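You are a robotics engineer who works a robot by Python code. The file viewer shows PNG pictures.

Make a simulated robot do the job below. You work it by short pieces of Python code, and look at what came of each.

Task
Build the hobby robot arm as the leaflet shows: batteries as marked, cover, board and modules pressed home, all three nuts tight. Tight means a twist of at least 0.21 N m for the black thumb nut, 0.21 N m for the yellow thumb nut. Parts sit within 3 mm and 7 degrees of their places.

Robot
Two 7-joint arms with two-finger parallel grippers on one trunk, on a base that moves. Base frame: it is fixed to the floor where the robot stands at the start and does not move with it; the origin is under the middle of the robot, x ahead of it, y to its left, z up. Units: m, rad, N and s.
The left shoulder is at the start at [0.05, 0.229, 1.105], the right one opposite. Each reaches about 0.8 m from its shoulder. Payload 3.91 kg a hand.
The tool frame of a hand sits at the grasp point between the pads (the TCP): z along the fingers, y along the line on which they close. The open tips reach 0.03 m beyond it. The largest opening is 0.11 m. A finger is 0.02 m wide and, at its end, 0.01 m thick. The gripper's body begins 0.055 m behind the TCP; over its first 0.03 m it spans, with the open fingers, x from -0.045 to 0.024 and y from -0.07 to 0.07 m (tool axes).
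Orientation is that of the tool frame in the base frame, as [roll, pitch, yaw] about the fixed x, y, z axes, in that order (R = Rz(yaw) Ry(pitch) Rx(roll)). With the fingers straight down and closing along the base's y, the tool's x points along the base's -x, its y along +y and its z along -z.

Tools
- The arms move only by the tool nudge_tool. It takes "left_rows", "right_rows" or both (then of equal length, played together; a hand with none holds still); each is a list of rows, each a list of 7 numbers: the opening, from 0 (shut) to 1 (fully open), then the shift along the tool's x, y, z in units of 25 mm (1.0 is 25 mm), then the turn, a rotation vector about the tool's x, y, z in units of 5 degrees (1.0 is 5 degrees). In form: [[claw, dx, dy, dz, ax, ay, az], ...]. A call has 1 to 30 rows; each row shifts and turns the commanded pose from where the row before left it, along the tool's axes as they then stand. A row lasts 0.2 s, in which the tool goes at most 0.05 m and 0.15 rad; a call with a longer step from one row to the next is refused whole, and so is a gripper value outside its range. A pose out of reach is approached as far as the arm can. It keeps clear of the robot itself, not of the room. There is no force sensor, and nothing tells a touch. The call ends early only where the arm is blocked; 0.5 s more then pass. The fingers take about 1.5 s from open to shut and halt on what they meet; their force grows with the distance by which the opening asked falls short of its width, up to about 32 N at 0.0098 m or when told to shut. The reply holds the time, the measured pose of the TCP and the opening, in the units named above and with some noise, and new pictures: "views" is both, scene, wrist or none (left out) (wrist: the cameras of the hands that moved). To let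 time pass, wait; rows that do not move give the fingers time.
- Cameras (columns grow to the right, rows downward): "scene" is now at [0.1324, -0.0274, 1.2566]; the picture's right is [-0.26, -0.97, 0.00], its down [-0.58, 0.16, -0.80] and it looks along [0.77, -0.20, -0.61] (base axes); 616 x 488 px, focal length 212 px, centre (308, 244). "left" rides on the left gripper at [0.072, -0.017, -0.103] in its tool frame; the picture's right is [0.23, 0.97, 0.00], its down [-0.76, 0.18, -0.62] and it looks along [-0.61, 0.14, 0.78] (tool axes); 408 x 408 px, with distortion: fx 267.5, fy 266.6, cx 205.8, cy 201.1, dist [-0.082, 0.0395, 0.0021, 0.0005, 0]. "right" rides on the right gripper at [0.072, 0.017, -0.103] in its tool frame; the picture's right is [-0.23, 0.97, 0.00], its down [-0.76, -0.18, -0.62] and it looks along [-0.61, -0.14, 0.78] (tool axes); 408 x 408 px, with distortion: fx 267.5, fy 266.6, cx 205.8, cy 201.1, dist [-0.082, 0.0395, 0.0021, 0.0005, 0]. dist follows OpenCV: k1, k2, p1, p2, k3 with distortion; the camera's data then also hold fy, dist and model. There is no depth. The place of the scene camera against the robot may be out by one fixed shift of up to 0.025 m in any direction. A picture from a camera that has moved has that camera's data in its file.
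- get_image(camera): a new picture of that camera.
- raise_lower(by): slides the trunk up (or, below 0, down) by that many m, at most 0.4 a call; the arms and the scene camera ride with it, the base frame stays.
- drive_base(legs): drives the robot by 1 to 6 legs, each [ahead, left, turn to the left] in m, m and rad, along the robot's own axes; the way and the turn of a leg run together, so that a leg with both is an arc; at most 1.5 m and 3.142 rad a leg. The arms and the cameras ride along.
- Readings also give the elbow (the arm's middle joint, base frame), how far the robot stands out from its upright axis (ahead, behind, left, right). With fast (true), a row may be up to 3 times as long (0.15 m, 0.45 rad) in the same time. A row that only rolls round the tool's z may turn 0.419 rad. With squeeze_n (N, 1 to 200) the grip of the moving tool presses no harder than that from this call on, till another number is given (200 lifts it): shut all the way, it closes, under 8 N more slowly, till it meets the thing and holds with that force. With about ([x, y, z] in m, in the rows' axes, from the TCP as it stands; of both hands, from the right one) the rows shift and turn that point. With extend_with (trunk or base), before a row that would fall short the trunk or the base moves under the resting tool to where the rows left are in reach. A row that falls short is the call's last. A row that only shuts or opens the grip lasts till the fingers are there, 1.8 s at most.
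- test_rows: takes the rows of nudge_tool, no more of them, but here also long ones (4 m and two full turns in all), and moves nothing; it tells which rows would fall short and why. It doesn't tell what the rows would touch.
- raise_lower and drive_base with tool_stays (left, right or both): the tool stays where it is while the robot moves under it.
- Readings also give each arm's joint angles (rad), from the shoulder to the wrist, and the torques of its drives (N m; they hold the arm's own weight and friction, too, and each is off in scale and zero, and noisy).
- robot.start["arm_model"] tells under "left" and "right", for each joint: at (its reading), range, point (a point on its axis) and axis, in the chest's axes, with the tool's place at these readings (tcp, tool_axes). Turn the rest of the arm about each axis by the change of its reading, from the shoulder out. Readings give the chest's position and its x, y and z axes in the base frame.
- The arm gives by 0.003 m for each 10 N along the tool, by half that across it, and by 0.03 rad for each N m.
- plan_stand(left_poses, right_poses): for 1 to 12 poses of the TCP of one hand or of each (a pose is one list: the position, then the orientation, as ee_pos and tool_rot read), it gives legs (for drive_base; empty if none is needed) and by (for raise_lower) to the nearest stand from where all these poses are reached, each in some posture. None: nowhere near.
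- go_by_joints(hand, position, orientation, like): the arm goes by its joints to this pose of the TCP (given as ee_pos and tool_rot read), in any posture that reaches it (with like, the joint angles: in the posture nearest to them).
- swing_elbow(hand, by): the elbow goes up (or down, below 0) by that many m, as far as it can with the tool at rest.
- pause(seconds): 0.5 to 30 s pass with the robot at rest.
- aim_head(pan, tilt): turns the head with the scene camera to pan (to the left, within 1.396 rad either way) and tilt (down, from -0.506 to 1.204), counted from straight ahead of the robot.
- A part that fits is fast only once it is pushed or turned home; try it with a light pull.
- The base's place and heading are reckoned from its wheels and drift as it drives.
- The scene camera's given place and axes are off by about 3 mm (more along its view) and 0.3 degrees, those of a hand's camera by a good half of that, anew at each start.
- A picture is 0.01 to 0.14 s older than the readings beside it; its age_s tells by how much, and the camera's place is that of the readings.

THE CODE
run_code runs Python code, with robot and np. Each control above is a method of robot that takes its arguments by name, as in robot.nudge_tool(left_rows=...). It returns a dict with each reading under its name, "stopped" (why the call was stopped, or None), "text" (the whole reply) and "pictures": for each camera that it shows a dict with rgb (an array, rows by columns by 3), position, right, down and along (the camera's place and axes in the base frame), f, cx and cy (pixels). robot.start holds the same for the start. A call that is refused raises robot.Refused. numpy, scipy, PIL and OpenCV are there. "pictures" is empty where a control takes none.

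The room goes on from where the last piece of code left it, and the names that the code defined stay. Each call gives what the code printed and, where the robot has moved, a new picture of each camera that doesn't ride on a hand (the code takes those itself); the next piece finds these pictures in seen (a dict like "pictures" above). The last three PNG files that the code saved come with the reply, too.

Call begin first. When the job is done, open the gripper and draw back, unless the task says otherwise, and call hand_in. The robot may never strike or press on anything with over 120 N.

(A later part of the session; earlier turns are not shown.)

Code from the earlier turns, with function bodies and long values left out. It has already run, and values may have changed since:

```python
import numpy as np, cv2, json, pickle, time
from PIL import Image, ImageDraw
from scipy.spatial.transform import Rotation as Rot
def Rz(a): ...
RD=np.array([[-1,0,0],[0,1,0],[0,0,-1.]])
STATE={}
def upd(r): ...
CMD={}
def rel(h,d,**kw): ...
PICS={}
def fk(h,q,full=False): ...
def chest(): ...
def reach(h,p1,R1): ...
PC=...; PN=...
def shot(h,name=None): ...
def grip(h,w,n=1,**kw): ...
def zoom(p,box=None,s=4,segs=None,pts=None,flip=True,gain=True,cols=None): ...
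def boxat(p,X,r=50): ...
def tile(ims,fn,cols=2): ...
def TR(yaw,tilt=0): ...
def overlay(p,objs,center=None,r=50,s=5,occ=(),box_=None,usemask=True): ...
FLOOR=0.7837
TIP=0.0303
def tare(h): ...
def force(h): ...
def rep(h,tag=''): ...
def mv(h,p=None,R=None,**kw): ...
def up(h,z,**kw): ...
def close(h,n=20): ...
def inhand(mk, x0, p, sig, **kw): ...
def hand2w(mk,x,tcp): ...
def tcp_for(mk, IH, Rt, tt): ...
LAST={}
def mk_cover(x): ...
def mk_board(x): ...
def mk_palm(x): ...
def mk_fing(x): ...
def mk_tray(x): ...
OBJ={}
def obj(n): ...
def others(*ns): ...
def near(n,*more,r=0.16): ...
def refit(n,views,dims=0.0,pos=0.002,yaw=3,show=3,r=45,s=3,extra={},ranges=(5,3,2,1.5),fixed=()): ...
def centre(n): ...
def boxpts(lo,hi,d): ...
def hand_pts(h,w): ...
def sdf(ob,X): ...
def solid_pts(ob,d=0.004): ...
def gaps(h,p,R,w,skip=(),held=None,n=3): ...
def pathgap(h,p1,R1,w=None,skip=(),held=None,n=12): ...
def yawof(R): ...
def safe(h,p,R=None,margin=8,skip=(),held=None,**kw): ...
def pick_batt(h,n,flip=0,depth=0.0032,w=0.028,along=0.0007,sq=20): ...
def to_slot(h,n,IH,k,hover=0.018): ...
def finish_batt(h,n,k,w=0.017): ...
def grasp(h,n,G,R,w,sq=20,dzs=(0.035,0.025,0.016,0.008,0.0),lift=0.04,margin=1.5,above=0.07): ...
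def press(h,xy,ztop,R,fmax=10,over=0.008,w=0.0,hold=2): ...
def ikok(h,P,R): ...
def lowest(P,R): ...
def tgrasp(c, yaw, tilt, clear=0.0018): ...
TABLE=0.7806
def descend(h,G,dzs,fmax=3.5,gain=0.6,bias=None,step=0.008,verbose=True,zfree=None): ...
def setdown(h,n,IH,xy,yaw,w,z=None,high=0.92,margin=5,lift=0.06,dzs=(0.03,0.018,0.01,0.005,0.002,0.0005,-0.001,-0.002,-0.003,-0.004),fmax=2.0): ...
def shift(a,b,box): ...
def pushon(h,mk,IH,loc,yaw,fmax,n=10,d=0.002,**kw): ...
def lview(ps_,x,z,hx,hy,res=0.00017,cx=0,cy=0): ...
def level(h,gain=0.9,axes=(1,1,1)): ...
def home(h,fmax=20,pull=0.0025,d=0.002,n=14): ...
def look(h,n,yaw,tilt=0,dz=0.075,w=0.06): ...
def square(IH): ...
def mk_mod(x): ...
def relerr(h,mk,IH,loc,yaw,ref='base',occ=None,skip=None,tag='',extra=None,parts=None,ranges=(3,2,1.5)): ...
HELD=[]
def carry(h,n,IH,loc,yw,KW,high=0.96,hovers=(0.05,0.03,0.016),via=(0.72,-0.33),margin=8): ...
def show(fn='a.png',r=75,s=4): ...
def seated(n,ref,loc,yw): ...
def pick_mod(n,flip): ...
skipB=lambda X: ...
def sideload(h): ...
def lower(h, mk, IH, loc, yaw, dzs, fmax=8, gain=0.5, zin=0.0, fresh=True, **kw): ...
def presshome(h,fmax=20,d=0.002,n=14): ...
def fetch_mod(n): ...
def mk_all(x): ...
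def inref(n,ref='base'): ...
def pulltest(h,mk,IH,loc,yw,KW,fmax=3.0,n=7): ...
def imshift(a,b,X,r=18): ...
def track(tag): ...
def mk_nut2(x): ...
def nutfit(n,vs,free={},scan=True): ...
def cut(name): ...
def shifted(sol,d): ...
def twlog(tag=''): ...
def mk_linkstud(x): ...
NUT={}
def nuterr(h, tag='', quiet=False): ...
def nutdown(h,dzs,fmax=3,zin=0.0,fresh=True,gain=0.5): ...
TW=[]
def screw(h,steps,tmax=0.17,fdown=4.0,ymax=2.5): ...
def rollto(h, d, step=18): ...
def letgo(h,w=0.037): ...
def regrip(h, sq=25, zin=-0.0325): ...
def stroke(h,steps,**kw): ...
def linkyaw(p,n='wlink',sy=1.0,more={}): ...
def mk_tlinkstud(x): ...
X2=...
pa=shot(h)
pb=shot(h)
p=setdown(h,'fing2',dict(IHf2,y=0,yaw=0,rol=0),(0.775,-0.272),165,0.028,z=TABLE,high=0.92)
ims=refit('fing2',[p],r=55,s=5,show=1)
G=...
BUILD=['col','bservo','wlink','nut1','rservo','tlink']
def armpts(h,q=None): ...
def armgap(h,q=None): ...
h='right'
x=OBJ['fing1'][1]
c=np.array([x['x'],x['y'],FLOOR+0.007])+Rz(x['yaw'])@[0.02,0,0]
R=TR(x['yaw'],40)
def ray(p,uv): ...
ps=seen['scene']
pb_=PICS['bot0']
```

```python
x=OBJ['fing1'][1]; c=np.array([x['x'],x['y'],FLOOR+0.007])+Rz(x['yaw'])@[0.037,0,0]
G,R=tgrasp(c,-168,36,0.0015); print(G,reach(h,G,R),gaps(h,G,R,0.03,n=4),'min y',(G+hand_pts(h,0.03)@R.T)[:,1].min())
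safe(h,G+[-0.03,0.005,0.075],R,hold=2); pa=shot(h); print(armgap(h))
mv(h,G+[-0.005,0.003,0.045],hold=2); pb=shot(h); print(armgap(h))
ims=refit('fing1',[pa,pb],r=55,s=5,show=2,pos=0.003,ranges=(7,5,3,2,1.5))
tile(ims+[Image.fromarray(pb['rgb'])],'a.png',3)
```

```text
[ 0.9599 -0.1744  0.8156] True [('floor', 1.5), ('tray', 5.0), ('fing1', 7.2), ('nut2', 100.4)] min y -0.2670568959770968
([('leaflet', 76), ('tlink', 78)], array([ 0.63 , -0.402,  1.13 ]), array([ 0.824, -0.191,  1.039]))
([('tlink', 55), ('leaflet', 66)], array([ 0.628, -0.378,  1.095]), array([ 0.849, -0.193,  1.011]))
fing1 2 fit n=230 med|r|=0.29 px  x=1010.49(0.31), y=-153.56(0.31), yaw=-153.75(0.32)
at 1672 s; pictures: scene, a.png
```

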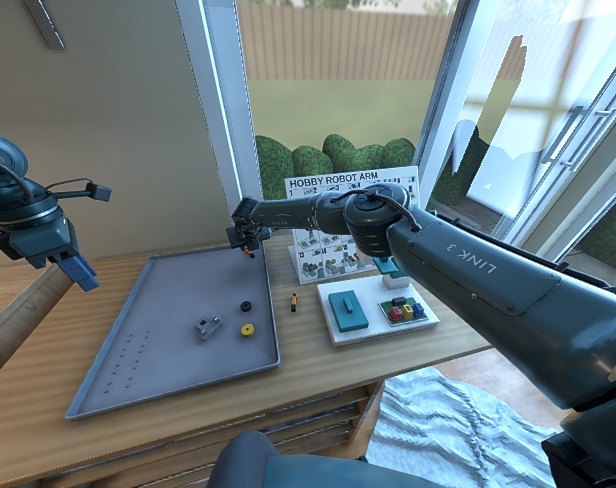

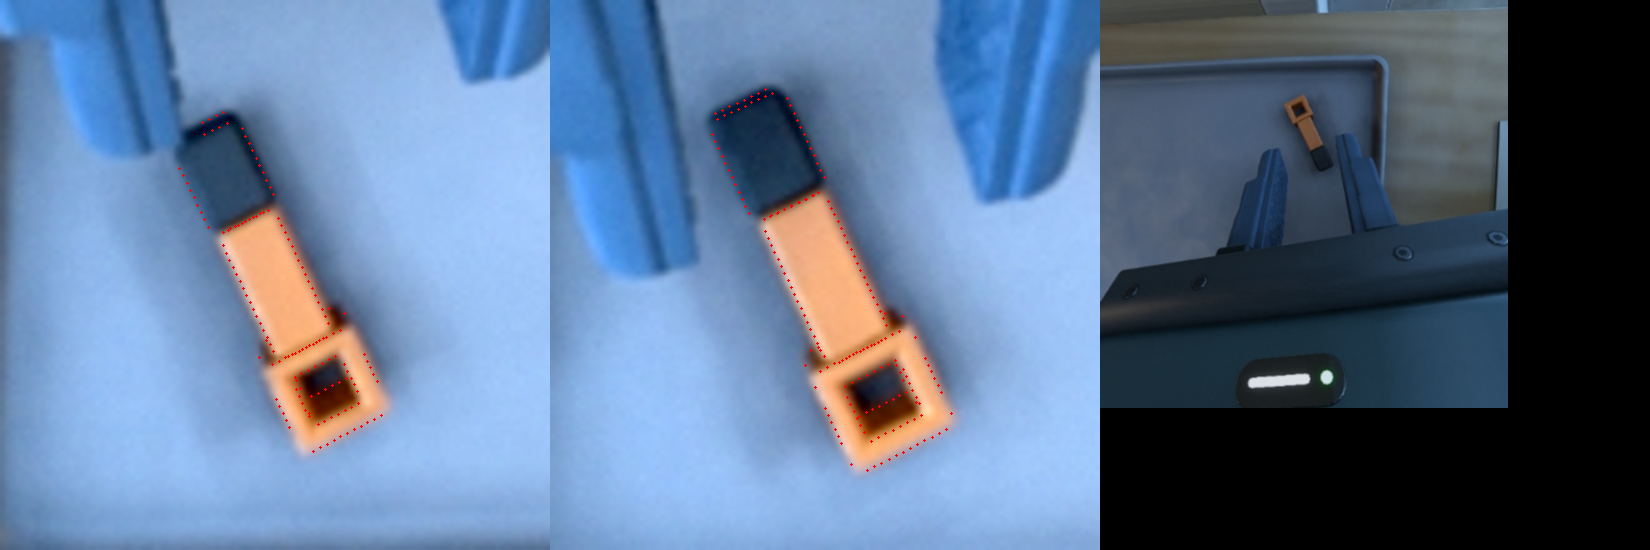

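```python
x=OBJ['fing1'][1]; c=np.array([x['x'],x['y'],FLOOR+0.007])+Rz(x['yaw'])@[0.035,0,0]
G,R=tgrasp(c,-166,36,0.002); print(G,reach(h,G,R),gaps(h,G,R,0.026,n=4),'min y',(G+hand_pts(h,0.026)@R.T)[:,1].min())
grip(h,0.026); mv(h,G+[0,0,0.035],R); print(armgap(h))
pp=descend(h,G,(0.028,0.018)); print(armgap(h))
pp=descend(h,G,(0.014,0.008,0.003,0.0),bias=LAST['bias']); print(armgap(h))
assert not LAST['contact']
print(close(h,20)); pg=shot(h); tc=pg['tcp']
up(h,CMD[h][0][2]+0.035,step=0.01); p0=rep(h)
Rh=tc[1]@RD.T; Ro=Rz(-166); to=c-Ro@[0.035,0,0.007]; t=Rh.T@(to-tc[0]); e=Rot.from_matrix(Rh.T@Ro).as_euler('xyz',degrees=True)
IHf=dict(x,x=t[0],y=0,z=t[2],rol=0,pit=e[1],yaw=0); print(t,e)
IHf2,q=inhand(mk_fing,IHf,p0,dict(x=.001,y=.001,z=.001,yaw=2,pit=2,rol=2))
tile([overlay(q,[mk_fing(IHf2)],center=mk_fing(IHf2)[2]+mk_fing(IHf2)[1]@[0.02,0,0],r=65,s=5),Image.fromarray(p0['rgb'])],'a.png',2)
```

```text
[ 0.9612 -0.1735  0.8161] True [('floor', 2.0), ('fing1', 5.1), ('tray', 8.1), ('nut2', 99.9)] min y -0.269236837607918
([('tlink', 49), ('leaflet', 59)], array([ 0.627, -0.376,  1.085]), array([ 0.855, -0.199,  1.001]))
dz=28.0 off [ 1.1  1.8 -5.7] lag 0.0 F [0. 0. 0.]
dz=18.0 off [ 2.1 -0.  -2.9] lag -0.6 F [ 1.3  0.4 -1.2]
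([('tlink', 43), ('leaflet', 56)], array([ 0.625, -0.372,  1.075]), array([ 0.855, -0.2  ,  0.987]))
dz=14.0 off [ 1.  -0.6 -2.7] lag 0.0 F [ 0.2  0.2 -0.3]
dz=8.0 off [ 0.1 -0.9 -1.5] lag 1.1 F [-0.3  0.  -0.5]
dz=3.0 off [-0.  -0.6 -2.7] lag -0.6 F [ 0.9  0.3 -0.7]
dz=0.0 off [ 0.2  1.6 -2. ] lag 0.7 F [-0.9  0.  -0.2]
([('tlink', 40), ('leaflet', 57)], array([ 0.623, -0.367,  1.063]), array([ 0.853, -0.198,  0.969]))
0.0111
 right tcp [ 960.6 -173.4  849.1] err [ 1.9 -0.1 -6. ] rot [-0.5   0.09 -0.25] open 11.1 F [-0.9 -0.4  0.2]
[-0.0253  0.0007 -0.0557] [ -0.6492 -35.7561   0.3457]
fit n=158 med|r|=0.27 px  x=-25.22(0.23), y=0.33(0.18), z=-55.83(0.58), yaw=-0.54(0.55), pit=-37.14(0.79), rol=-0.11(0.96)
at 1679 s; pictures: scene, a.png
```

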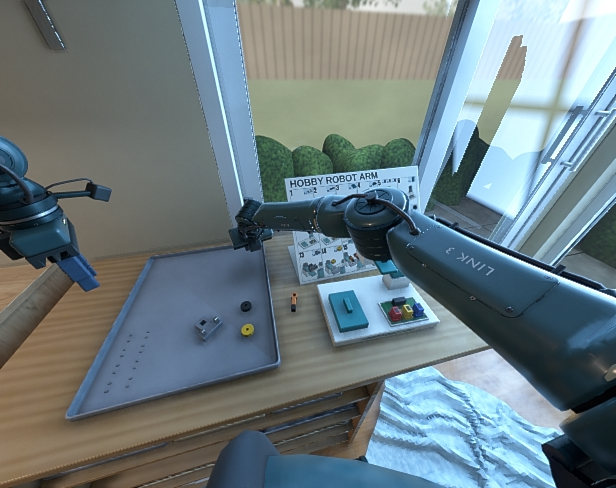

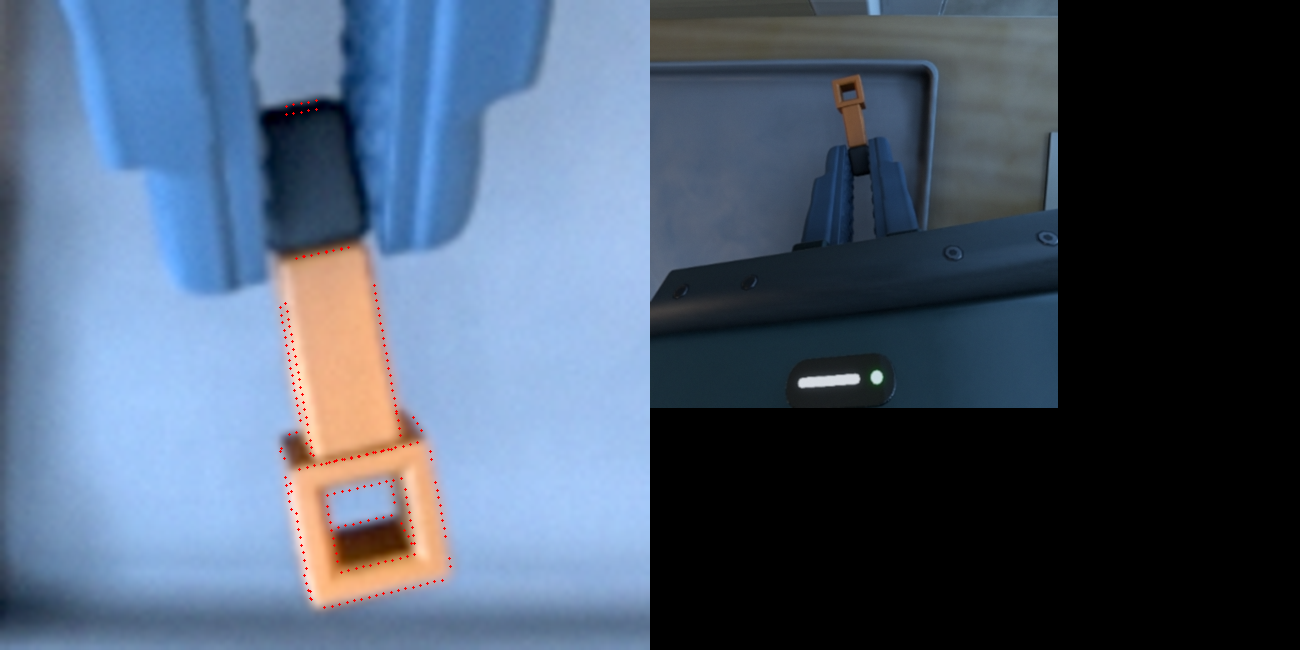

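```python
HELD[:]=['fing1']; IHf=dict(IHf2,y=0,yaw=0,rol=0); held=(mk_fing,IHf)
up(h,0.89); safe(h,[0.85,-0.17,0.97],TR(-166,28),skip=('fing1',),held=held); print(armgap(h))
safe(h,[0.70,-0.20,1.08],TR(-200,0),skip=('fing1',),held=held); print(armgap(h))
safe(h,[0.64,-0.19,1.10],TR(-270,-20),skip=('fing1',),held=held); print(armgap(h))
safe(h,[0.62,-0.15,1.10],TR(-270,-70),skip=('fing1',),held=held); print(armgap(h),STATE['right_joint angles'])
O=hand2w(mk_fing,IHf,CMD[h])[2]; print(O)
Rl=TR(270,-38); cam=O+0.17*np.array([0,np.sin(np.radians(52)),np.cos(np.radians(52))]); Pl=cam-Rl@[0.072,-0.017,-0.103]; print(Pl,ikok('left',Pl,Rl),STATE['left_joint angles'])
```

```text
([('leaflet', 136), ('tlink', 139)], array([ 0.616, -0.442,  1.201]), array([ 0.767, -0.19 ,  1.134]))
([('tlink', 209), ('rservo', 248)], array([ 0.583, -0.472,  1.266]), array([ 0.705, -0.197,  1.266]))
([('tlink', 239), ('rservo', 263)], array([ 0.539, -0.533,  1.302]), array([ 0.645, -0.253,  1.274]))
([('tlink', 130), ('rservo', 172)], array([ 0.554, -0.618,  1.18 ]), array([ 0.624, -0.326,  1.161])) [1.883, 0.733, -1.721, 2.161, -0.817, 0.321, 2.581]
[ 0.62   -0.1062  1.0572]
[ 0.637  -0.0924  1.125 ] (True, array([ 2.7444,  0.754 , -2.4306,  2.028 , -0.2997,  0.928 ,  2.1805])) [2.051, 0.906, -2.011, 1.621, -1.288, 1.501, -0.401]
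at 1689 s; pictures: scene
```

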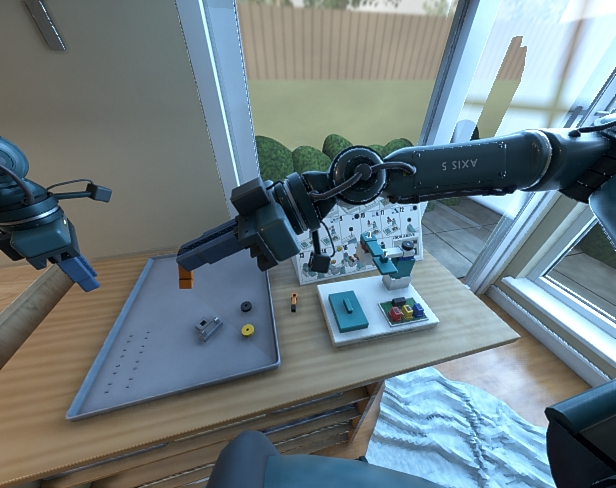

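```python
grip('left',0.11)
mv('left',[0.70,0.12,1.10],TR(195)); mv('left',[0.66,0.10,1.14],TR(270,-20)); mv('left',Pl+[0,0.07,0.03],Rl,hold=2); p1=shot('left')
mv('left',Pl+[0,0.025,0.012],Rl,hold=2); p2=shot('left'); pr=shot('right')
ob=hand2w(mk_fing,IHf,pr['tcp']); c=ob[2]+ob[1]@[0.012,0,0]
tile([zoom(p1,boxat(p1,c,40),7),zoom(p2,boxat(p2,c,40),7),Image.fromarray(p2['rgb'])],'a.png',3)
```

```text
at 1699 s; pictures: scene, a.png
```

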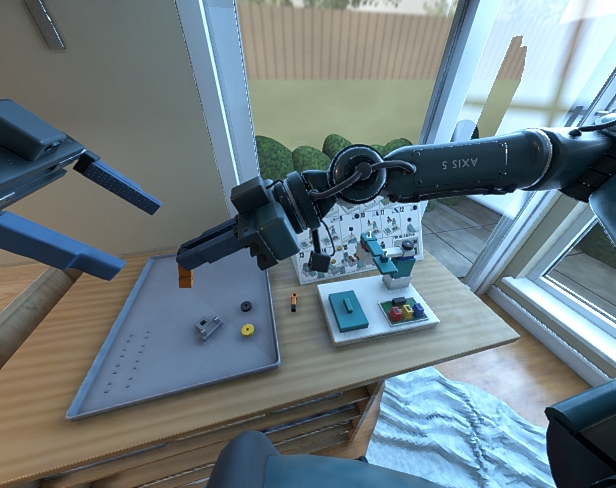

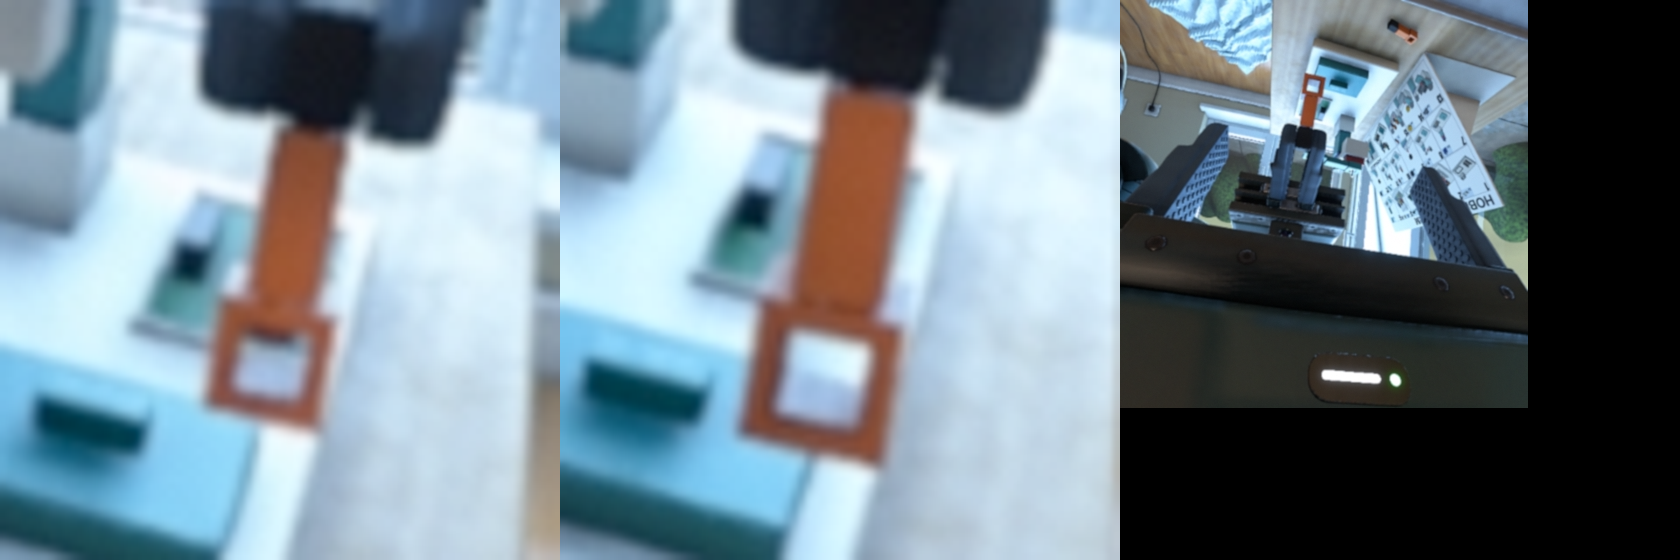

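```python
mv('left',Pl+[0,0.0,0.0],Rl,hold=2); p3=shot('left')
mv('left',Pl+[0.0,0.0,0.05],TR(270,-25),hold=2); p4=shot('left')
mv('left',Pl+[0.0,0.02,-0.0],TR(270,-55),hold=2); p5=shot('left')
def enh(im):
    a=np.asarray(im).astype(float); g=a[...,0]; m=(a[...,0]>1.5*a[...,2])&(a[...,0]>60); lo,hi=np.percentile(g[m],[1,99]); return Image.fromarray(np.clip((g-lo)/(hi-lo)*220+15,0,255).astype(np.uint8)).convert('RGB')
c=ob[2]+ob[1]@[0.003,0,0]; zs=[zoom(p,boxat(p,c,24),10) for p in (p3,p4,p5)]
tile(zs+[enh(z) for z in zs],'a.png',3)
```

```text
at 1702 s; pictures: scene, a.png
```

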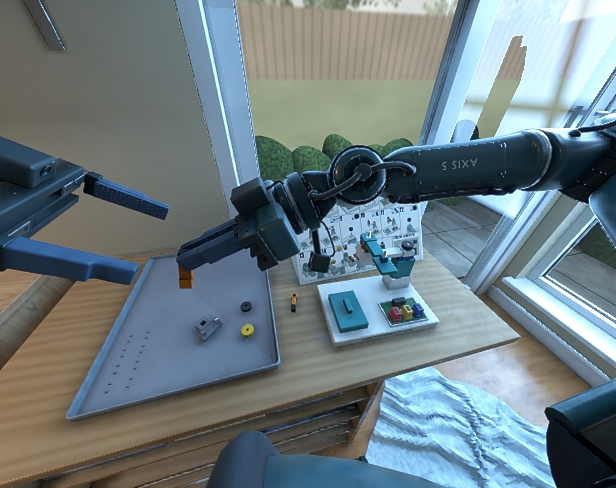

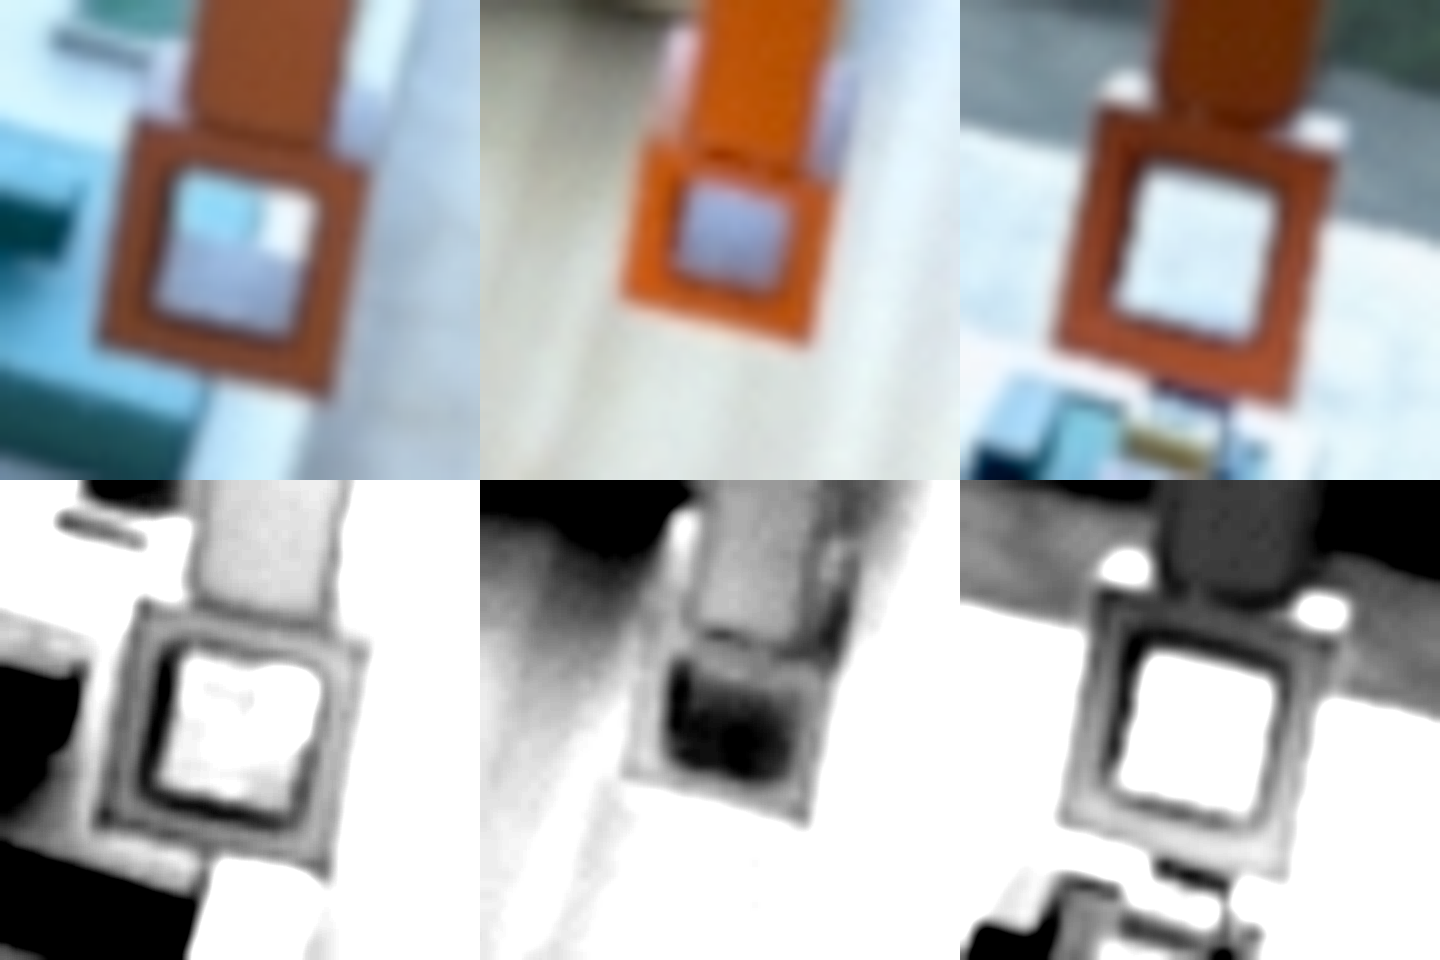

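```python
mv('left',Pl+[0,0.12,0.04],TR(270,-25)); mv('left',[0.70,0.12,1.08],TR(195)); mv('left',[0.74,0.12,1.02],TR(120))
h='right'
safe(h,[0.64,-0.19,1.10],TR(-270,-15),skip=('fing1',),held=held); safe(h,[0.66,-0.22,1.05],TR(-190,20),skip=('fing1',),held=held); print(armgap(h))
P,R=tcp_for(mk_fing,IHf,Rz(175),[0.69,-0.268,TABLE]); print(P,yawof(R))
safe(h,P+[0,0,0.13],R,skip=('fing1',),held=held); print(armgap(h))
safe(h,P+[0,0,0.07],R,skip=('fing1',),held=held); print(armgap(h))
```

```text
([('tlink', 220), ('rservo', 249)], array([ 0.554, -0.494,  1.302]), array([ 0.6  , -0.207,  1.225]))
[ 0.6364 -0.2633  0.8099] 175.0
([('tlink', 131), ('wlink', 184)], array([ 0.571, -0.473,  1.285]), array([ 0.526, -0.252,  1.088]))
([('tlink', 124), ('wlink', 173)], array([ 0.601, -0.45 ,  1.242]), array([ 0.526, -0.252,  1.029]))
at 1719 s; pictures: scene
```

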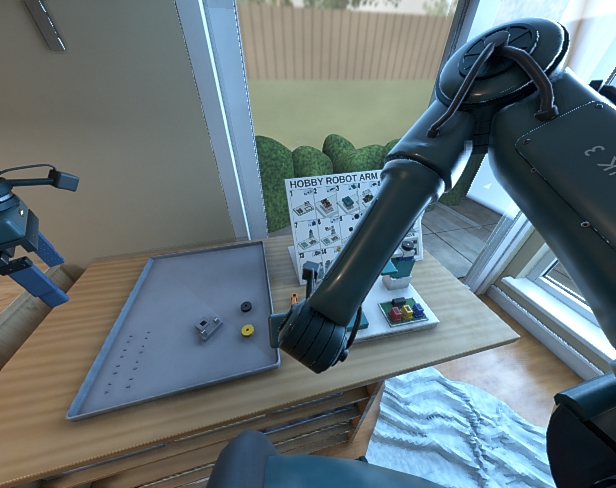

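```python
pp=descend(h,P,(0.045,0.03,0.018,0.01,0.005,0.002,0.0005,-0.001,-0.002,-0.003),fmax=2.0,gain=0.4,step=0.012,zfree=0.001); print(armgap(h))
_,Ro,to=hand2w(mk_fing,IHf,pp[-1]['tcp']); print(to,LAST['contact'])
assert LAST['contact'] and abs(to[2]-TABLE)<0.003
rel(h,[0,0,0.001],quiet=True); grip(h,0.028,2); up(h,CMD[h][0][2]+0.05,step=0.012,hold=2); p=shot(h); HELD[:]=[]
OBJ['fing1'][1].update(x=to[0],y=to[1],z=TABLE,yaw=175,pit=0,rol=0)
tile(refit('fing1',[p],r=55,s=5,show=1)+[Image.fromarray(p['rgb'])],'a.png')
```

```text
dz=45.0 off [ 2.6  2.  -4.1] lag 0.0 F [0. 0. 0.]
dz=30.0 off [ 1.3  0.1 -2.3] lag 0.2 F [ 0.8  1.2 -1.1]
dz=18.0 off [ 0.5  0.6 -0.7] lag 0.7 F [ 0.2  0.4 -1.9]
dz=10.0 off [0.4 0.3 0.9] lag 2.0 F [ 1.1  0.9 -2.1]
CONTACT
([('tlink', 78), ('rservo', 134)], array([ 0.624, -0.463,  1.163]), array([ 0.523, -0.253,  0.973]))
[ 0.6902 -0.268   0.7912] True
Traceback (most recent call last):
  File "code187", line 3, in <module>
    assert LAST['contact'] and abs(to[2]-TABLE)<0.003
           ^^^^^^^^^^^^^^^^^^^^^^^^^^^^^^^^^^^^^^^^^^
AssertionError
at 1722 s; pictures: scene
```

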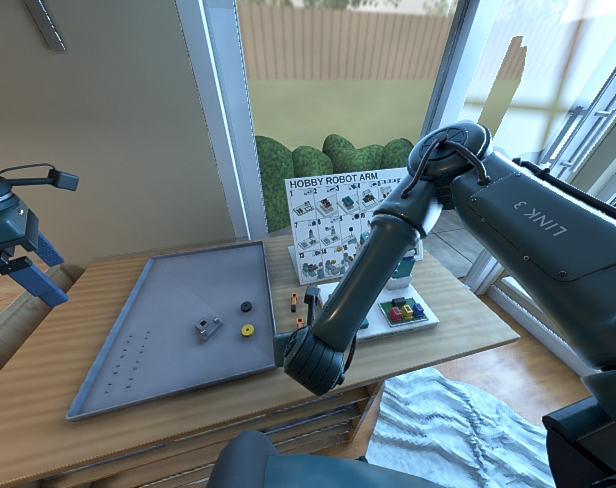

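```python
tare(h); b=LAST['bias']
pp=descend(h,P,(0.007,0.004,0.002,0.0005,-0.001,-0.002,-0.003,-0.004),fmax=2.0,gain=0.4,step=0.012,zfree=0.003,bias=b); print(armgap(h))
_,Ro,to=hand2w(mk_fing,IHf,pp[-1]['tcp']); print(to,LAST['contact'])
assert LAST['contact'] and abs(to[2]-TABLE)<0.0025
rel(h,[0,0,0.001],quiet=True); grip(h,0.028,2); up(h,CMD[h][0][2]+0.05,step=0.012,hold=2); p=shot(h); HELD[:]=[]
OBJ['fing1'][1].update(x=to[0],y=to[1],z=TABLE,yaw=175,pit=0,rol=0)
tile(refit('fing1',[p],r=55,s=5,show=1)+[Image.fromarray(p['rgb'])],'a.png')
```

```text
dz=7.0 off [ 1.1  0.3 -0.4] lag 0.0 F [-2.1 -0.2  2.1]
dz=4.0 off [ 0.5 -0.1  0. ] lag 0.4 F [-0.7 -0.1  0.7]
dz=2.0 off [ 0.9 -0.6 -0.5] lag -0.4 F [-1.  -0.1  0.7]
dz=0.5 off [ 1.  -0.2  0.1] lag 0.3 F [-1.  -0.2  0.5]
dz=-1.0 off [0.9 0.6 1.5] lag 1.7 F [-2.6 -0.9 -1.9]
dz=-2.0 off [0.9 0.6 2.5] lag 2.6 F [-2.   0.2 -2.8]
CONTACT
([('tlink', 71), ('rservo', 127)], array([ 0.626, -0.461,  1.154]), array([ 0.523, -0.254,  0.963]))
[ 0.6908 -0.2676  0.7809] True
fing1 1 fit n=147 med|r|=0.31 px  x=689.69(0.42), y=-269.47(0.42), yaw=174.68(0.40)
at 1728 s; pictures: scene, a.png
```

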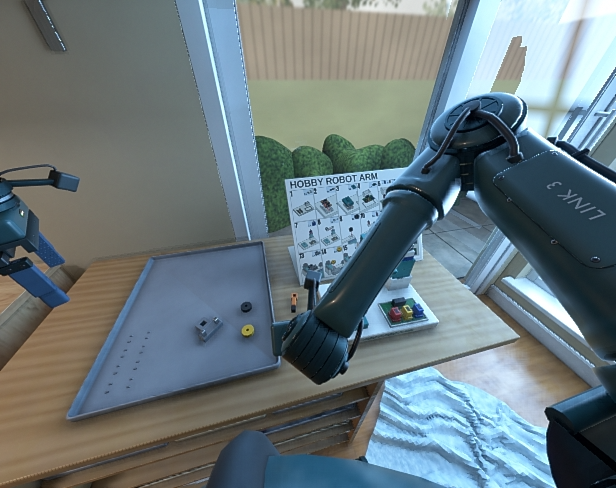

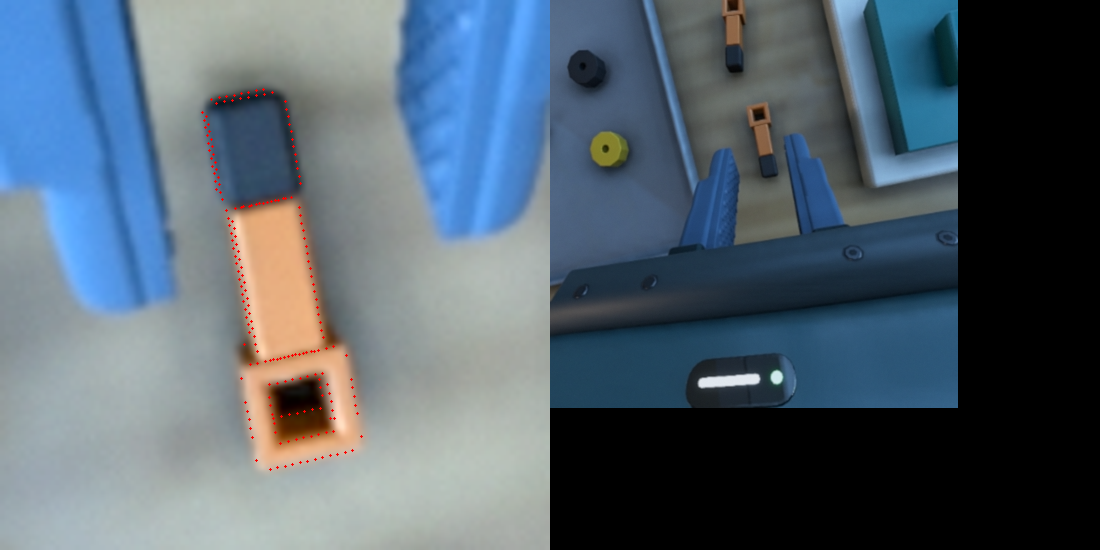

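```python
up(h,0.95); safe(h,[0.72,-0.19,0.98],TR(-140,0)); print(armgap(h)); grip(h,0.040)
x=OBJ['nut2'][1]; x.update(z=FLOOR+0.0013); c=np.array([x['x'],x['y'],FLOOR]); R=TR(-74)
safe(h,c+[0,0,0.10],R,hold=2); pa=shot(h); print(armgap(h)); mv(h,c+[0,0,0.075],hold=2); pb=shot(h); print(armgap(h))
tile(nutfit('nut2',[pa,pb],free=dict(z=.001),scan=False),'a.png')
```

```text
([('tlink', 148), ('rservo', 175)], array([ 0.613, -0.463,  1.207]), array([ 0.725, -0.188,  1.165]))
([('tlink', 74), ('rservo', 115)], array([ 0.631, -0.402,  1.127]), array([ 0.775, -0.144,  1.067]))
([('tlink', 62), ('rservo', 105)], array([ 0.632, -0.399,  1.113]), array([ 0.775, -0.145,  1.043]))
fit n=164 med|r|=0.24 px  x=770.93(0.29), y=-145.86(0.39), yaw=-19.17(1.74), z=785.55(0.72)
at 1736 s; pictures: scene, a.png
```

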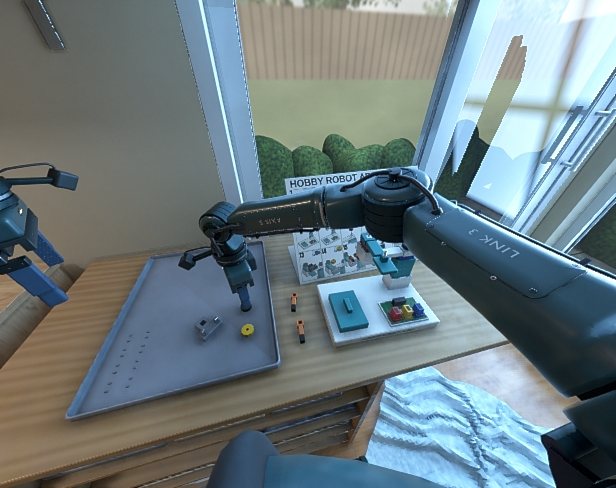

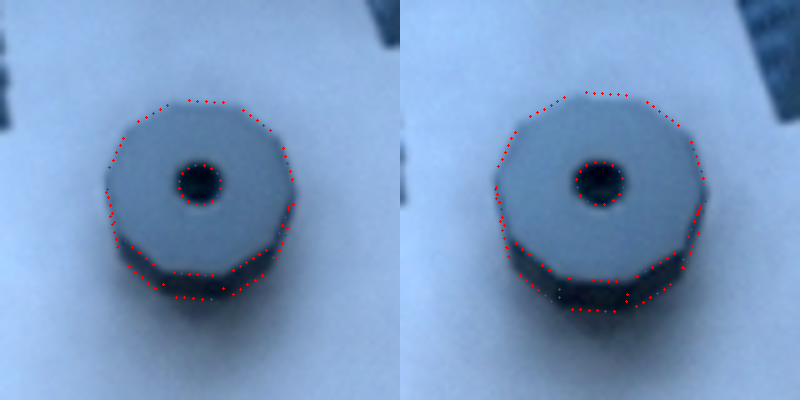

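```python
upd(robot.swing_elbow(hand='right',by=0.04)); print(armgap(h)); rep(h)
x=OBJ['nut2'][1]; x.update(z=FLOOR+0.0013,h=0.0105)
G=np.array([x['x'],x['y'],FLOOR+0.0036+TIP]); R=TR(x['yaw']-54)
IHn=grasp(h,'nut2',G,R,0.040,sq=28,above=0.04,lift=0.0,dzs=(0.028,0.018,0.01,0.004,0.0)); print(armgap(h))
up(h,0.86,step=0.01); p=rep(h); up(h,0.92); p2=rep(h)
IHn2,q=inhand(mk_nut2,dict(IHn,yaw=18,pit=0,rol=0),[p,p2],dict(x=.001,y=.001,z=.0005,yaw=3))
tile([overlay(q,[mk_nut2(IHn2)],r=45,s=6,usemask=False)],'a.png')
```

```text
([('tlink', 110), ('rservo', 144)], array([ 0.622, -0.379,  1.157]), array([ 0.773, -0.145,  1.044]))
 right tcp [ 773.5 -143.8  853.2] err [ 2.6  0.9 -5.5] rot [ 0.04  0.11 -0.3 ] open 40.2 F [2.8 1.  6.1]
gaps [('floor', 3.6), ('nut2', 6.9), ('ynut', 19.6), ('tray', 41.0)]
dz=28.0 off [ 2.2  0.8 -5.9] lag 0.0 F [0. 0. 0.]
dz=18.0 off [ 0.6 -0.1 -1.8] lag 0.5 F [ 0.   0.  -0.6]
dz=10.0 off [-0.2  1.1 -1.3] lag 0.4 F [ 0.4  0.4 -0.7]
dz=4.0 off [ 0.1  0.8 -1.3] lag 0.0 F [-0.   0.2  0.3]
dz=0.0 off [ 0.7 -0.6 -1. ] lag 0.4 F [-0.3  0.5  0.1]
closed 0.0272
expected in hand [ -1.    0.  -31.7] [ 0.1 -0.2 54.1]
([('tlink', 91), ('rservo', 127)], array([ 0.625, -0.377,  1.136]), array([ 0.771, -0.147,  1.008]))
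 right tcp [ 771.9 -145.9  853.8] err [ 2.7  1.6 -6.2] rot [ 0.    0.25 -0.04] open 27.2 F [-0.4 -0.1  1.5]
 right tcp [ 773.  -144.9  914.6] err [ 3.8  2.6 -5.4] rot [-0.07  0.34 -0.06] open 27.2 F [-0.7 -0.3  1.6]
fit n=145 med|r|=0.30 px  x=-0.72(0.22), y=-0.34(0.11), z=-31.53(0.41), yaw=18.69(1.57)
at 1744 s; pictures: scene, a.png
```

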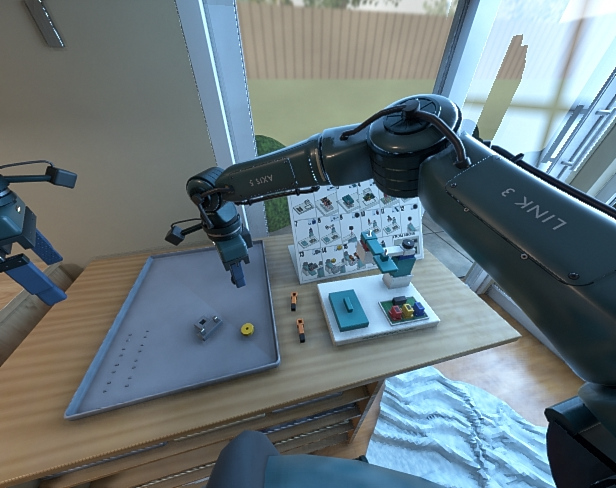

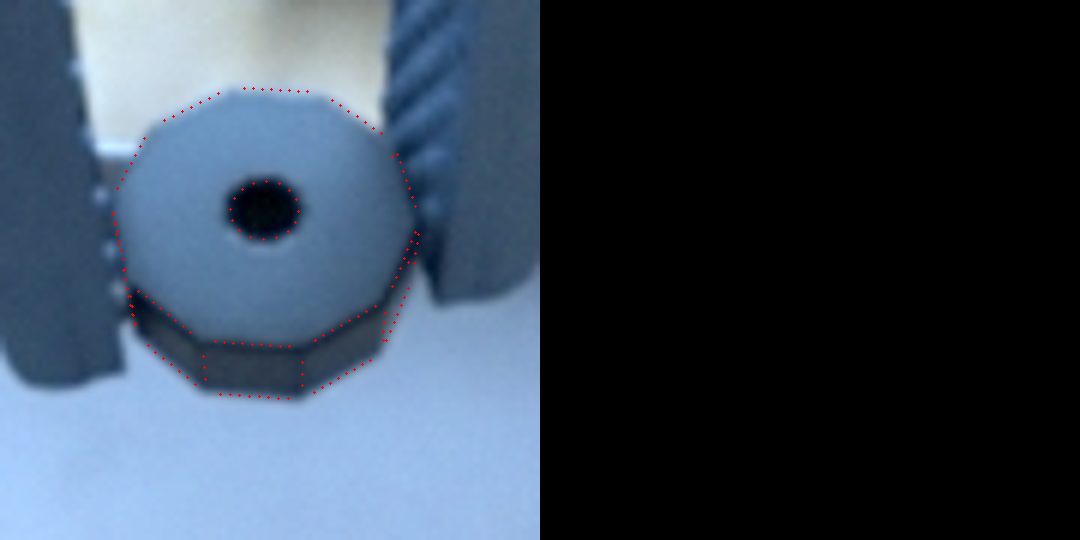

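```python
IHn=dict(IHn2,x=-0.0007,y=-0.0002,z=-0.0316,pit=0,rol=0,yaw=18)
HELD[:]=['nut2']; held=(mk_nut2,IHn)
up(h,1.08); safe(h,[0.7429,-0.4434,1.08],TR(10),skip=('nut2',),held=held,margin=8); print(STATE['right_joint angles'],armgap(h))
NUT.update(mk=mk_tlinkstud,x=dict(X2),IH=IHn,occ=[obj('rservo'),obj('wlink')],sy=0.6)
mv(h,np.array([0.7429-0.0025,-0.4434-0.002,0.9902+0.033+0.04]),TR(10),hold=2); nuterr(h); pa=LAST['p']; ia=overlay(pa,[LAST['base']],center=LAST['base'][2]+[0,0,0.02],r=60,s=5,occ=[LAST['held']])
e=nutdown(h,[0.025,0.014,0.008,0.005,0.003],fmax=2.5)
tile([ia,overlay(LAST['p'],[LAST['held'],LAST['base']],r=60,s=5)],'a.png')
```

```text
[2.131, 0.796, -1.848, 1.593, -1.183, 1.702, -2.545] ([('rservo', 140), ('tlink', 150)], array([ 0.519, -0.633,  1.222]), array([ 0.746, -0.441,  1.267]))
 yaw 10 nut-top [-0.6 -0.9 37. ] z 1059.9 ref 0.3 0.8 -0.03 lag -3.3 rot [-0.1  0.2  0. ] F [-0.2  3.5 -1.8] t7 0.05 o 27.2
 yaw 10 nut-top [-0.5 -0.9 37. ] z 1059.9 ref 0.3 0.8 -0.03 lag -3.3 rot [-0.1  0.2  0. ] F [-0.2  3.5 -1.8] t7 0.05 o 27.2
dz=25.0 yaw 10 nut-top [-0.4 -1.1 24.8] z 1047.6 ref -0.1 0.5 0.13 lag -3.6 rot [-0.2  0.2 -0. ] F [ 0.3 -0.2  0.1] t7 0.03 o 27.2
dz=14.0 yaw 10 nut-top [-1.   0.4 13.7] z 1036.6 ref 0.6 0.8 0.03 lag -3.6 rot [-0.1  0.2 -0. ] F [0.1 0.1 0.3] t7 -0.01 o 27.2
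dz=8.0 yaw 10 nut-top [ 0.1 -0.2  8.2] z 1031.0 ref -0.0 -0.4 0.04 lag -3.2 rot [-0.2  0.2  0. ] F [ 0.5 -0.2  0.4] t7 -0.04 o 27.2
dz=5.0 yaw 10 nut-top [ 0.3 -0.3  4.7] z 1027.5 ref 0.3 0.1 0.00 lag -3.7 rot [-0.2  0.2  0. ] F [-0.1 -0.   0.1] t7 0.00 o 27.2
dz=3.0 yaw 10 nut-top [-0.8 -0.1  2.9] z 1025.7 ref 0.6 1.0 0.16 lag -3.5 rot [-0.1  0.2  0. ] F [ 0.1  0.1 -0. ] t7 -0.01 o 27.2
at 1753 s; pictures: scene, a.png
```

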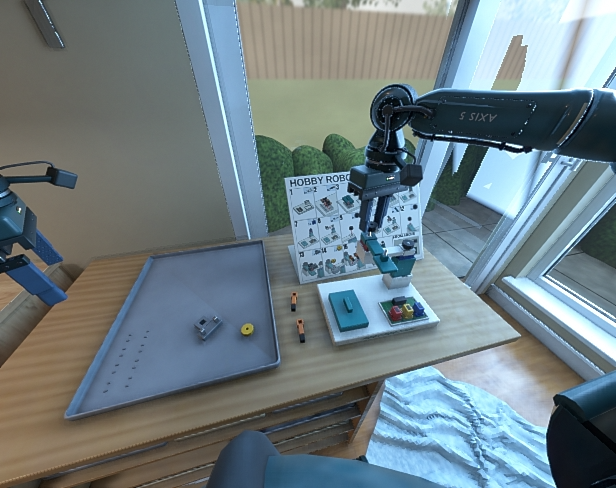

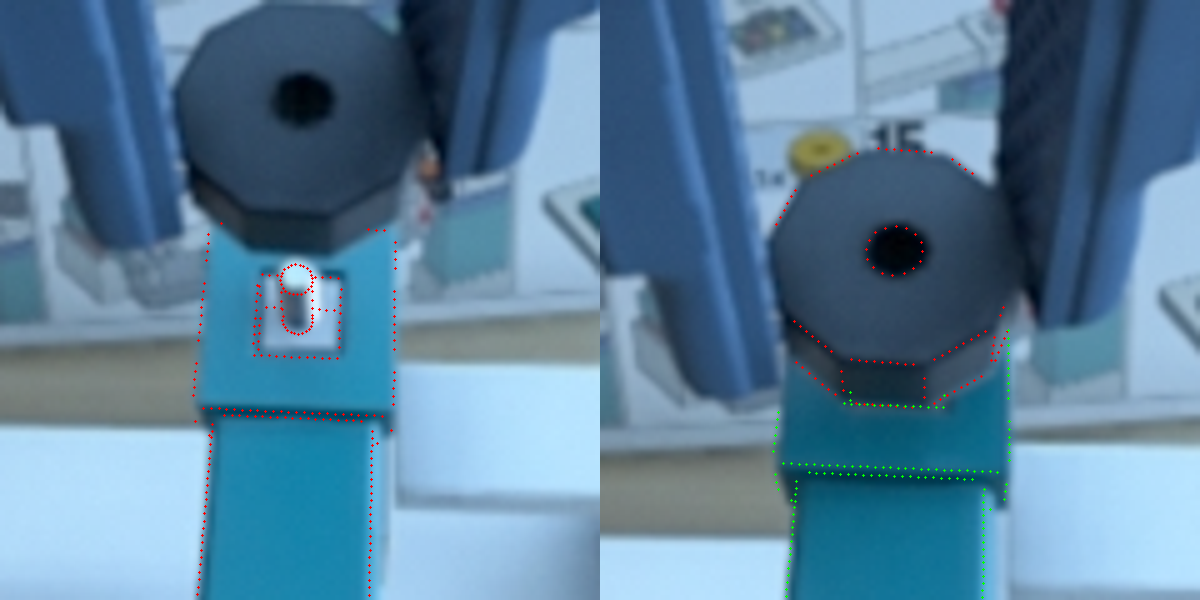

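```python
NUT['x']['sx']-=0.0006
e=nutdown(h,[0.002,0.001,0.0,-0.0015,-0.003,-0.0045,-0.006,-0.0075,-0.009,-0.0105,-0.012,-0.0135],fmax=2.2,fresh=False,zin=0.0005)
show(r=60,s=5)
```

```text
yaw 10 nut-top [-1.4 -0.   2.9] z 1025.7 ref 0.6 1.0 0.16 lag -3.5 rot [-0.1  0.2  0. ] F [ 0.1  0.1 -0. ] t7 -0.01 o 27.2
dz=2.0 yaw 10 nut-top [ 0.6 -0.4  1.8] z 1024.7 ref 0.3 0.6 0.02 lag -3.5 rot [-0.2  0.2 -0. ] F [ 0.5  0.  -0.5] t7 -0.02 o 27.2
dz=1.0 yaw 10 nut-top [-1.2 -0.   0.9] z 1023.4 ref 0.0 0.6 0.04 lag -3.8 rot [-0.1  0.2 -0. ] F [ 0.2 -0.  -0.5] t7 -0.01 o 27.2
dz=0.0 yaw 10 nut-top [-0.1  0.2  0.3] z 1023.0 ref 0.7 -0.9 0.12 lag -3.2 rot [-0.2  0.2 -0. ] F [-0.6 -0.1  1.4] t7 -0.04 o 27.2
dz=-1.5 yaw 10 nut-top [-0.   0.3 -1.7] z 1020.9 ref 0.2 0.6 0.02 lag -3.8 rot [-0.1  0.2  0. ] F [ 0.1  0.4 -0.1] t7 0.02 o 27.2
dz=-3.0 yaw 10 nut-top [ 0.8  0.2 -2.6] z 1020.4 ref 0.3 0.4 0.05 lag -2.8 rot [-0.1  0.2 -0. ] F [-0.5 -0.2  0.4] t7 -0.02 o 27.2
dz=-4.5 yaw 10 nut-top [ 0.3  0.3 -5.1] z 1017.4 ref 0.3 0.4 0.08 lag -4.3 rot [-0.2  0.3 -0. ] F [-0.1  0.1  0.1] t7 0.02 o 27.2
dz=-6.0 yaw 10 nut-top [-0.6  0.5 -6.2] z 1016.4 ref -0.6 -0.2 0.28 lag -3.8 rot [-0.2  0.2  0. ] F [-0.2  0.   0.3] t7 -0.01 o 27.2
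dz=-7.5 yaw 10 nut-top [-0.8  0.5 -7.2] z 1015.6 ref -0.4 0.2 0.37 lag -3.1 rot [-0.1  0.2 -0. ] F [ 0.4  0.1 -0.7] t7 0.04 o 27.2
dz=-9.0 yaw 10 nut-top [-0.   0.  -9.1] z 1013.6 ref -0.9 0.8 0.55 lag -3.6 rot [-0.6  0.1 -0. ] F [ 0.   1.8 -0.2] t7 0.02 o 27.2
dz=-10.5 yaw 10 nut-top [-0.   0.  -9.4] z 1013.4 ref -0.7 0.8 0.57 lag -2.3 rot [-0.5  0.2 -0. ] F [-0.5  0.9 -1.3] t7 -0.02 o 27.2
dz=-12.0 yaw 10 nut-top [ 0.   0.  -9.6] z 1013.1 ref -0.5 0.8 0.57 lag -1.1 rot [-0.5  0.2  0. ] F [ 0.1  1.  -4.1] t7 0.03 o 27.2
at 1759 s; pictures: scene, a.png
```

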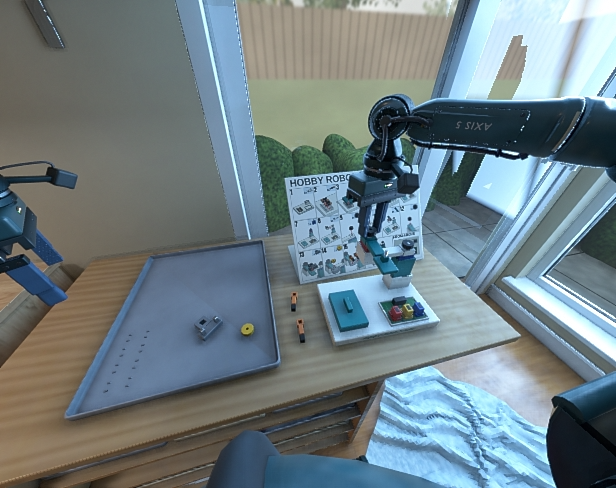

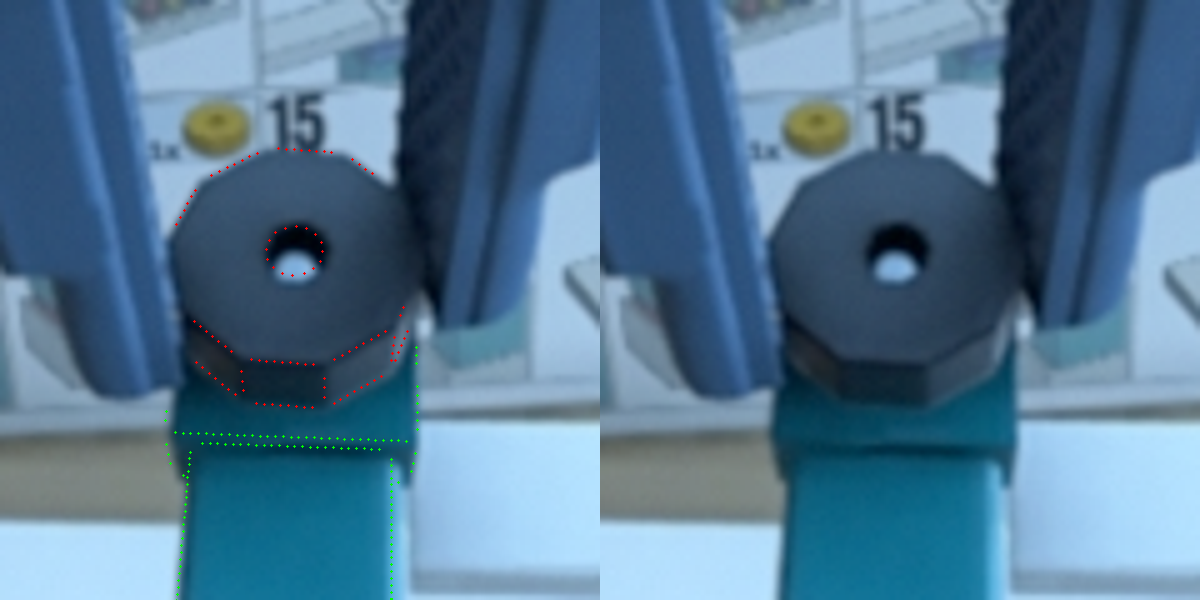

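```python
open('lib26.py','w').write('''
def screw(h,steps,tmax=0.17,fdown=3.0,ymax=5):
    for d in steps:
        F=force(h); p=CMD[h][0].copy(); IH=NUT['IH']
        p[2]-=np.clip((fdown+F[2])/2000*0.3,-0.0005,0.0005)
        s=F[:2]+np.array([0.08,0.17])*min(F[2],0)*(h=='right'); p[:2]-=np.clip(s*(np.abs(s)>2.0)/8000,-0.0004,0.0004)
        c=(CMD[h][1]@RD.T)@[IH['x'],IH['y'],0]; dR=Rz(-d)
        mv(h,p+c-dR@c,dR@CMD[h][1],hold=1,astep=6); e=nuterr(h,f'cw {d}')
        B=LAST['B']; X=NUT['x']
        for k,g in(('yaw',0.7),('x',0.3),('y',0.3)): X[k]+=g*(B[k]-X[k])
        TW.append((d,LAST['p']['tcp'][0][2],e[2],LAST['t7'],B['yaw']))
        if LAST['t7']>tmax or abs(B['yaw']-NUT['yaw0'])>ymax or np.linalg.norm(LAST['F'])>9: print('stop'); return False
    return True
def again(h,zmin,back=288,sq=30):
    import io,contextlib
    with contextlib.redirect_stdout(io.StringIO()):
        letgo(h); rollto(h,back); z=shot(h)['tcp'][0][2]
        if z<zmin: rel(h,[0,0,zmin-z+0.0003],quiet=True,hold=1)
        p=shot(h); tare(h); regrip(h,sq=sq)
    nuterr(h,'regripped')
'''); exec(open('lib26.py').read())
NUT['yaw0']=174.5; TW[:]=[]
r=stroke(h,[10,10]+[18]*16,fdown=3); REFIM=[LAST['p']]; print(STATE['right_joint angles'])
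if r:
    again(h,1.0122); r=stroke(h,[18]*16,fdown=2); REFIM.append(LAST['p'])
tile([zoom(p,boxat(p,hand2w(mk_nut2,NUT['IH'],p['tcp'])[2],55),5) for p in REFIM],'a.png')
```

```text
z [1013.4 1013.1 1013.1 1012.6 1012.5 1011.6 1012.3 1012.5 1012.2 1011.9 1012.3 1013.1 1012.8 1012.1 1012.5 1013.1 1012.1 1012.6]
t7 [0.06 0.09 0.05 0.04 0.07 0.04 0.03 0.05 0.08 0.06 0.05 0.05 0.08 0.04 0.01 0.02 0.08 0.03]
link yaw [174.7 174.8 175.3 174.8 175.3 175.5 174.8 174.8 174.6 174.7 174.4 174.6 174.6 175.  175.1 175.2 175.6 175.5]
cw 18 yaw 62 nut-top [ -0.3   0.6 -10.3] z 1012.6 ref -0.3 0.1 0.00 lag -2.2 rot [-0.3  0.  -0.4] F [ 0.  -0.  -2.8] t7 0.03 o 27.2
[2.251, 0.759, -2.199, 1.689, -1.112, 1.414, 2.801]
regripped yaw -10 nut-top [  0.6  -0.7 -11.1] z 1011.6 ref -0.1 0.2 -0.29 lag -5.2 rot [-0.4  0.5 -0.2] F [ 0.3  0.1 -0.4] t7 -0.02 o 25.4
z [1011.8 1011.5 1011.4 1010.7 1011.8 1011.7 1011.5 1011.9 1012.4 1012.  1011.7 1011.4 1011.5 1012.6 1012.9 1012.1]
t7 [ 0.03  0.03  0.    0.07  0.07 -0.01  0.01 -0.03  0.04  0.06  0.05 -0.02  0.06  0.03 -0.07  0.05]
link yaw [174.5 174.6 175.  174.9 175.  175.2 174.6 174.9 174.6 174.3 174.1 174.  173.9 173.9 174.5 174.5]
cw 18 yaw 62 nut-top [ -0.4   0.5 -10.7] z 1012.1 ref -0.7 -0.0 0.20 lag -3.5 rot [-0.5  0.2 -0.3] F [ 0.7  0.1 -1.6] t7 0.05 o 25.2
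at 1799 s; pictures: scene, a.png
```

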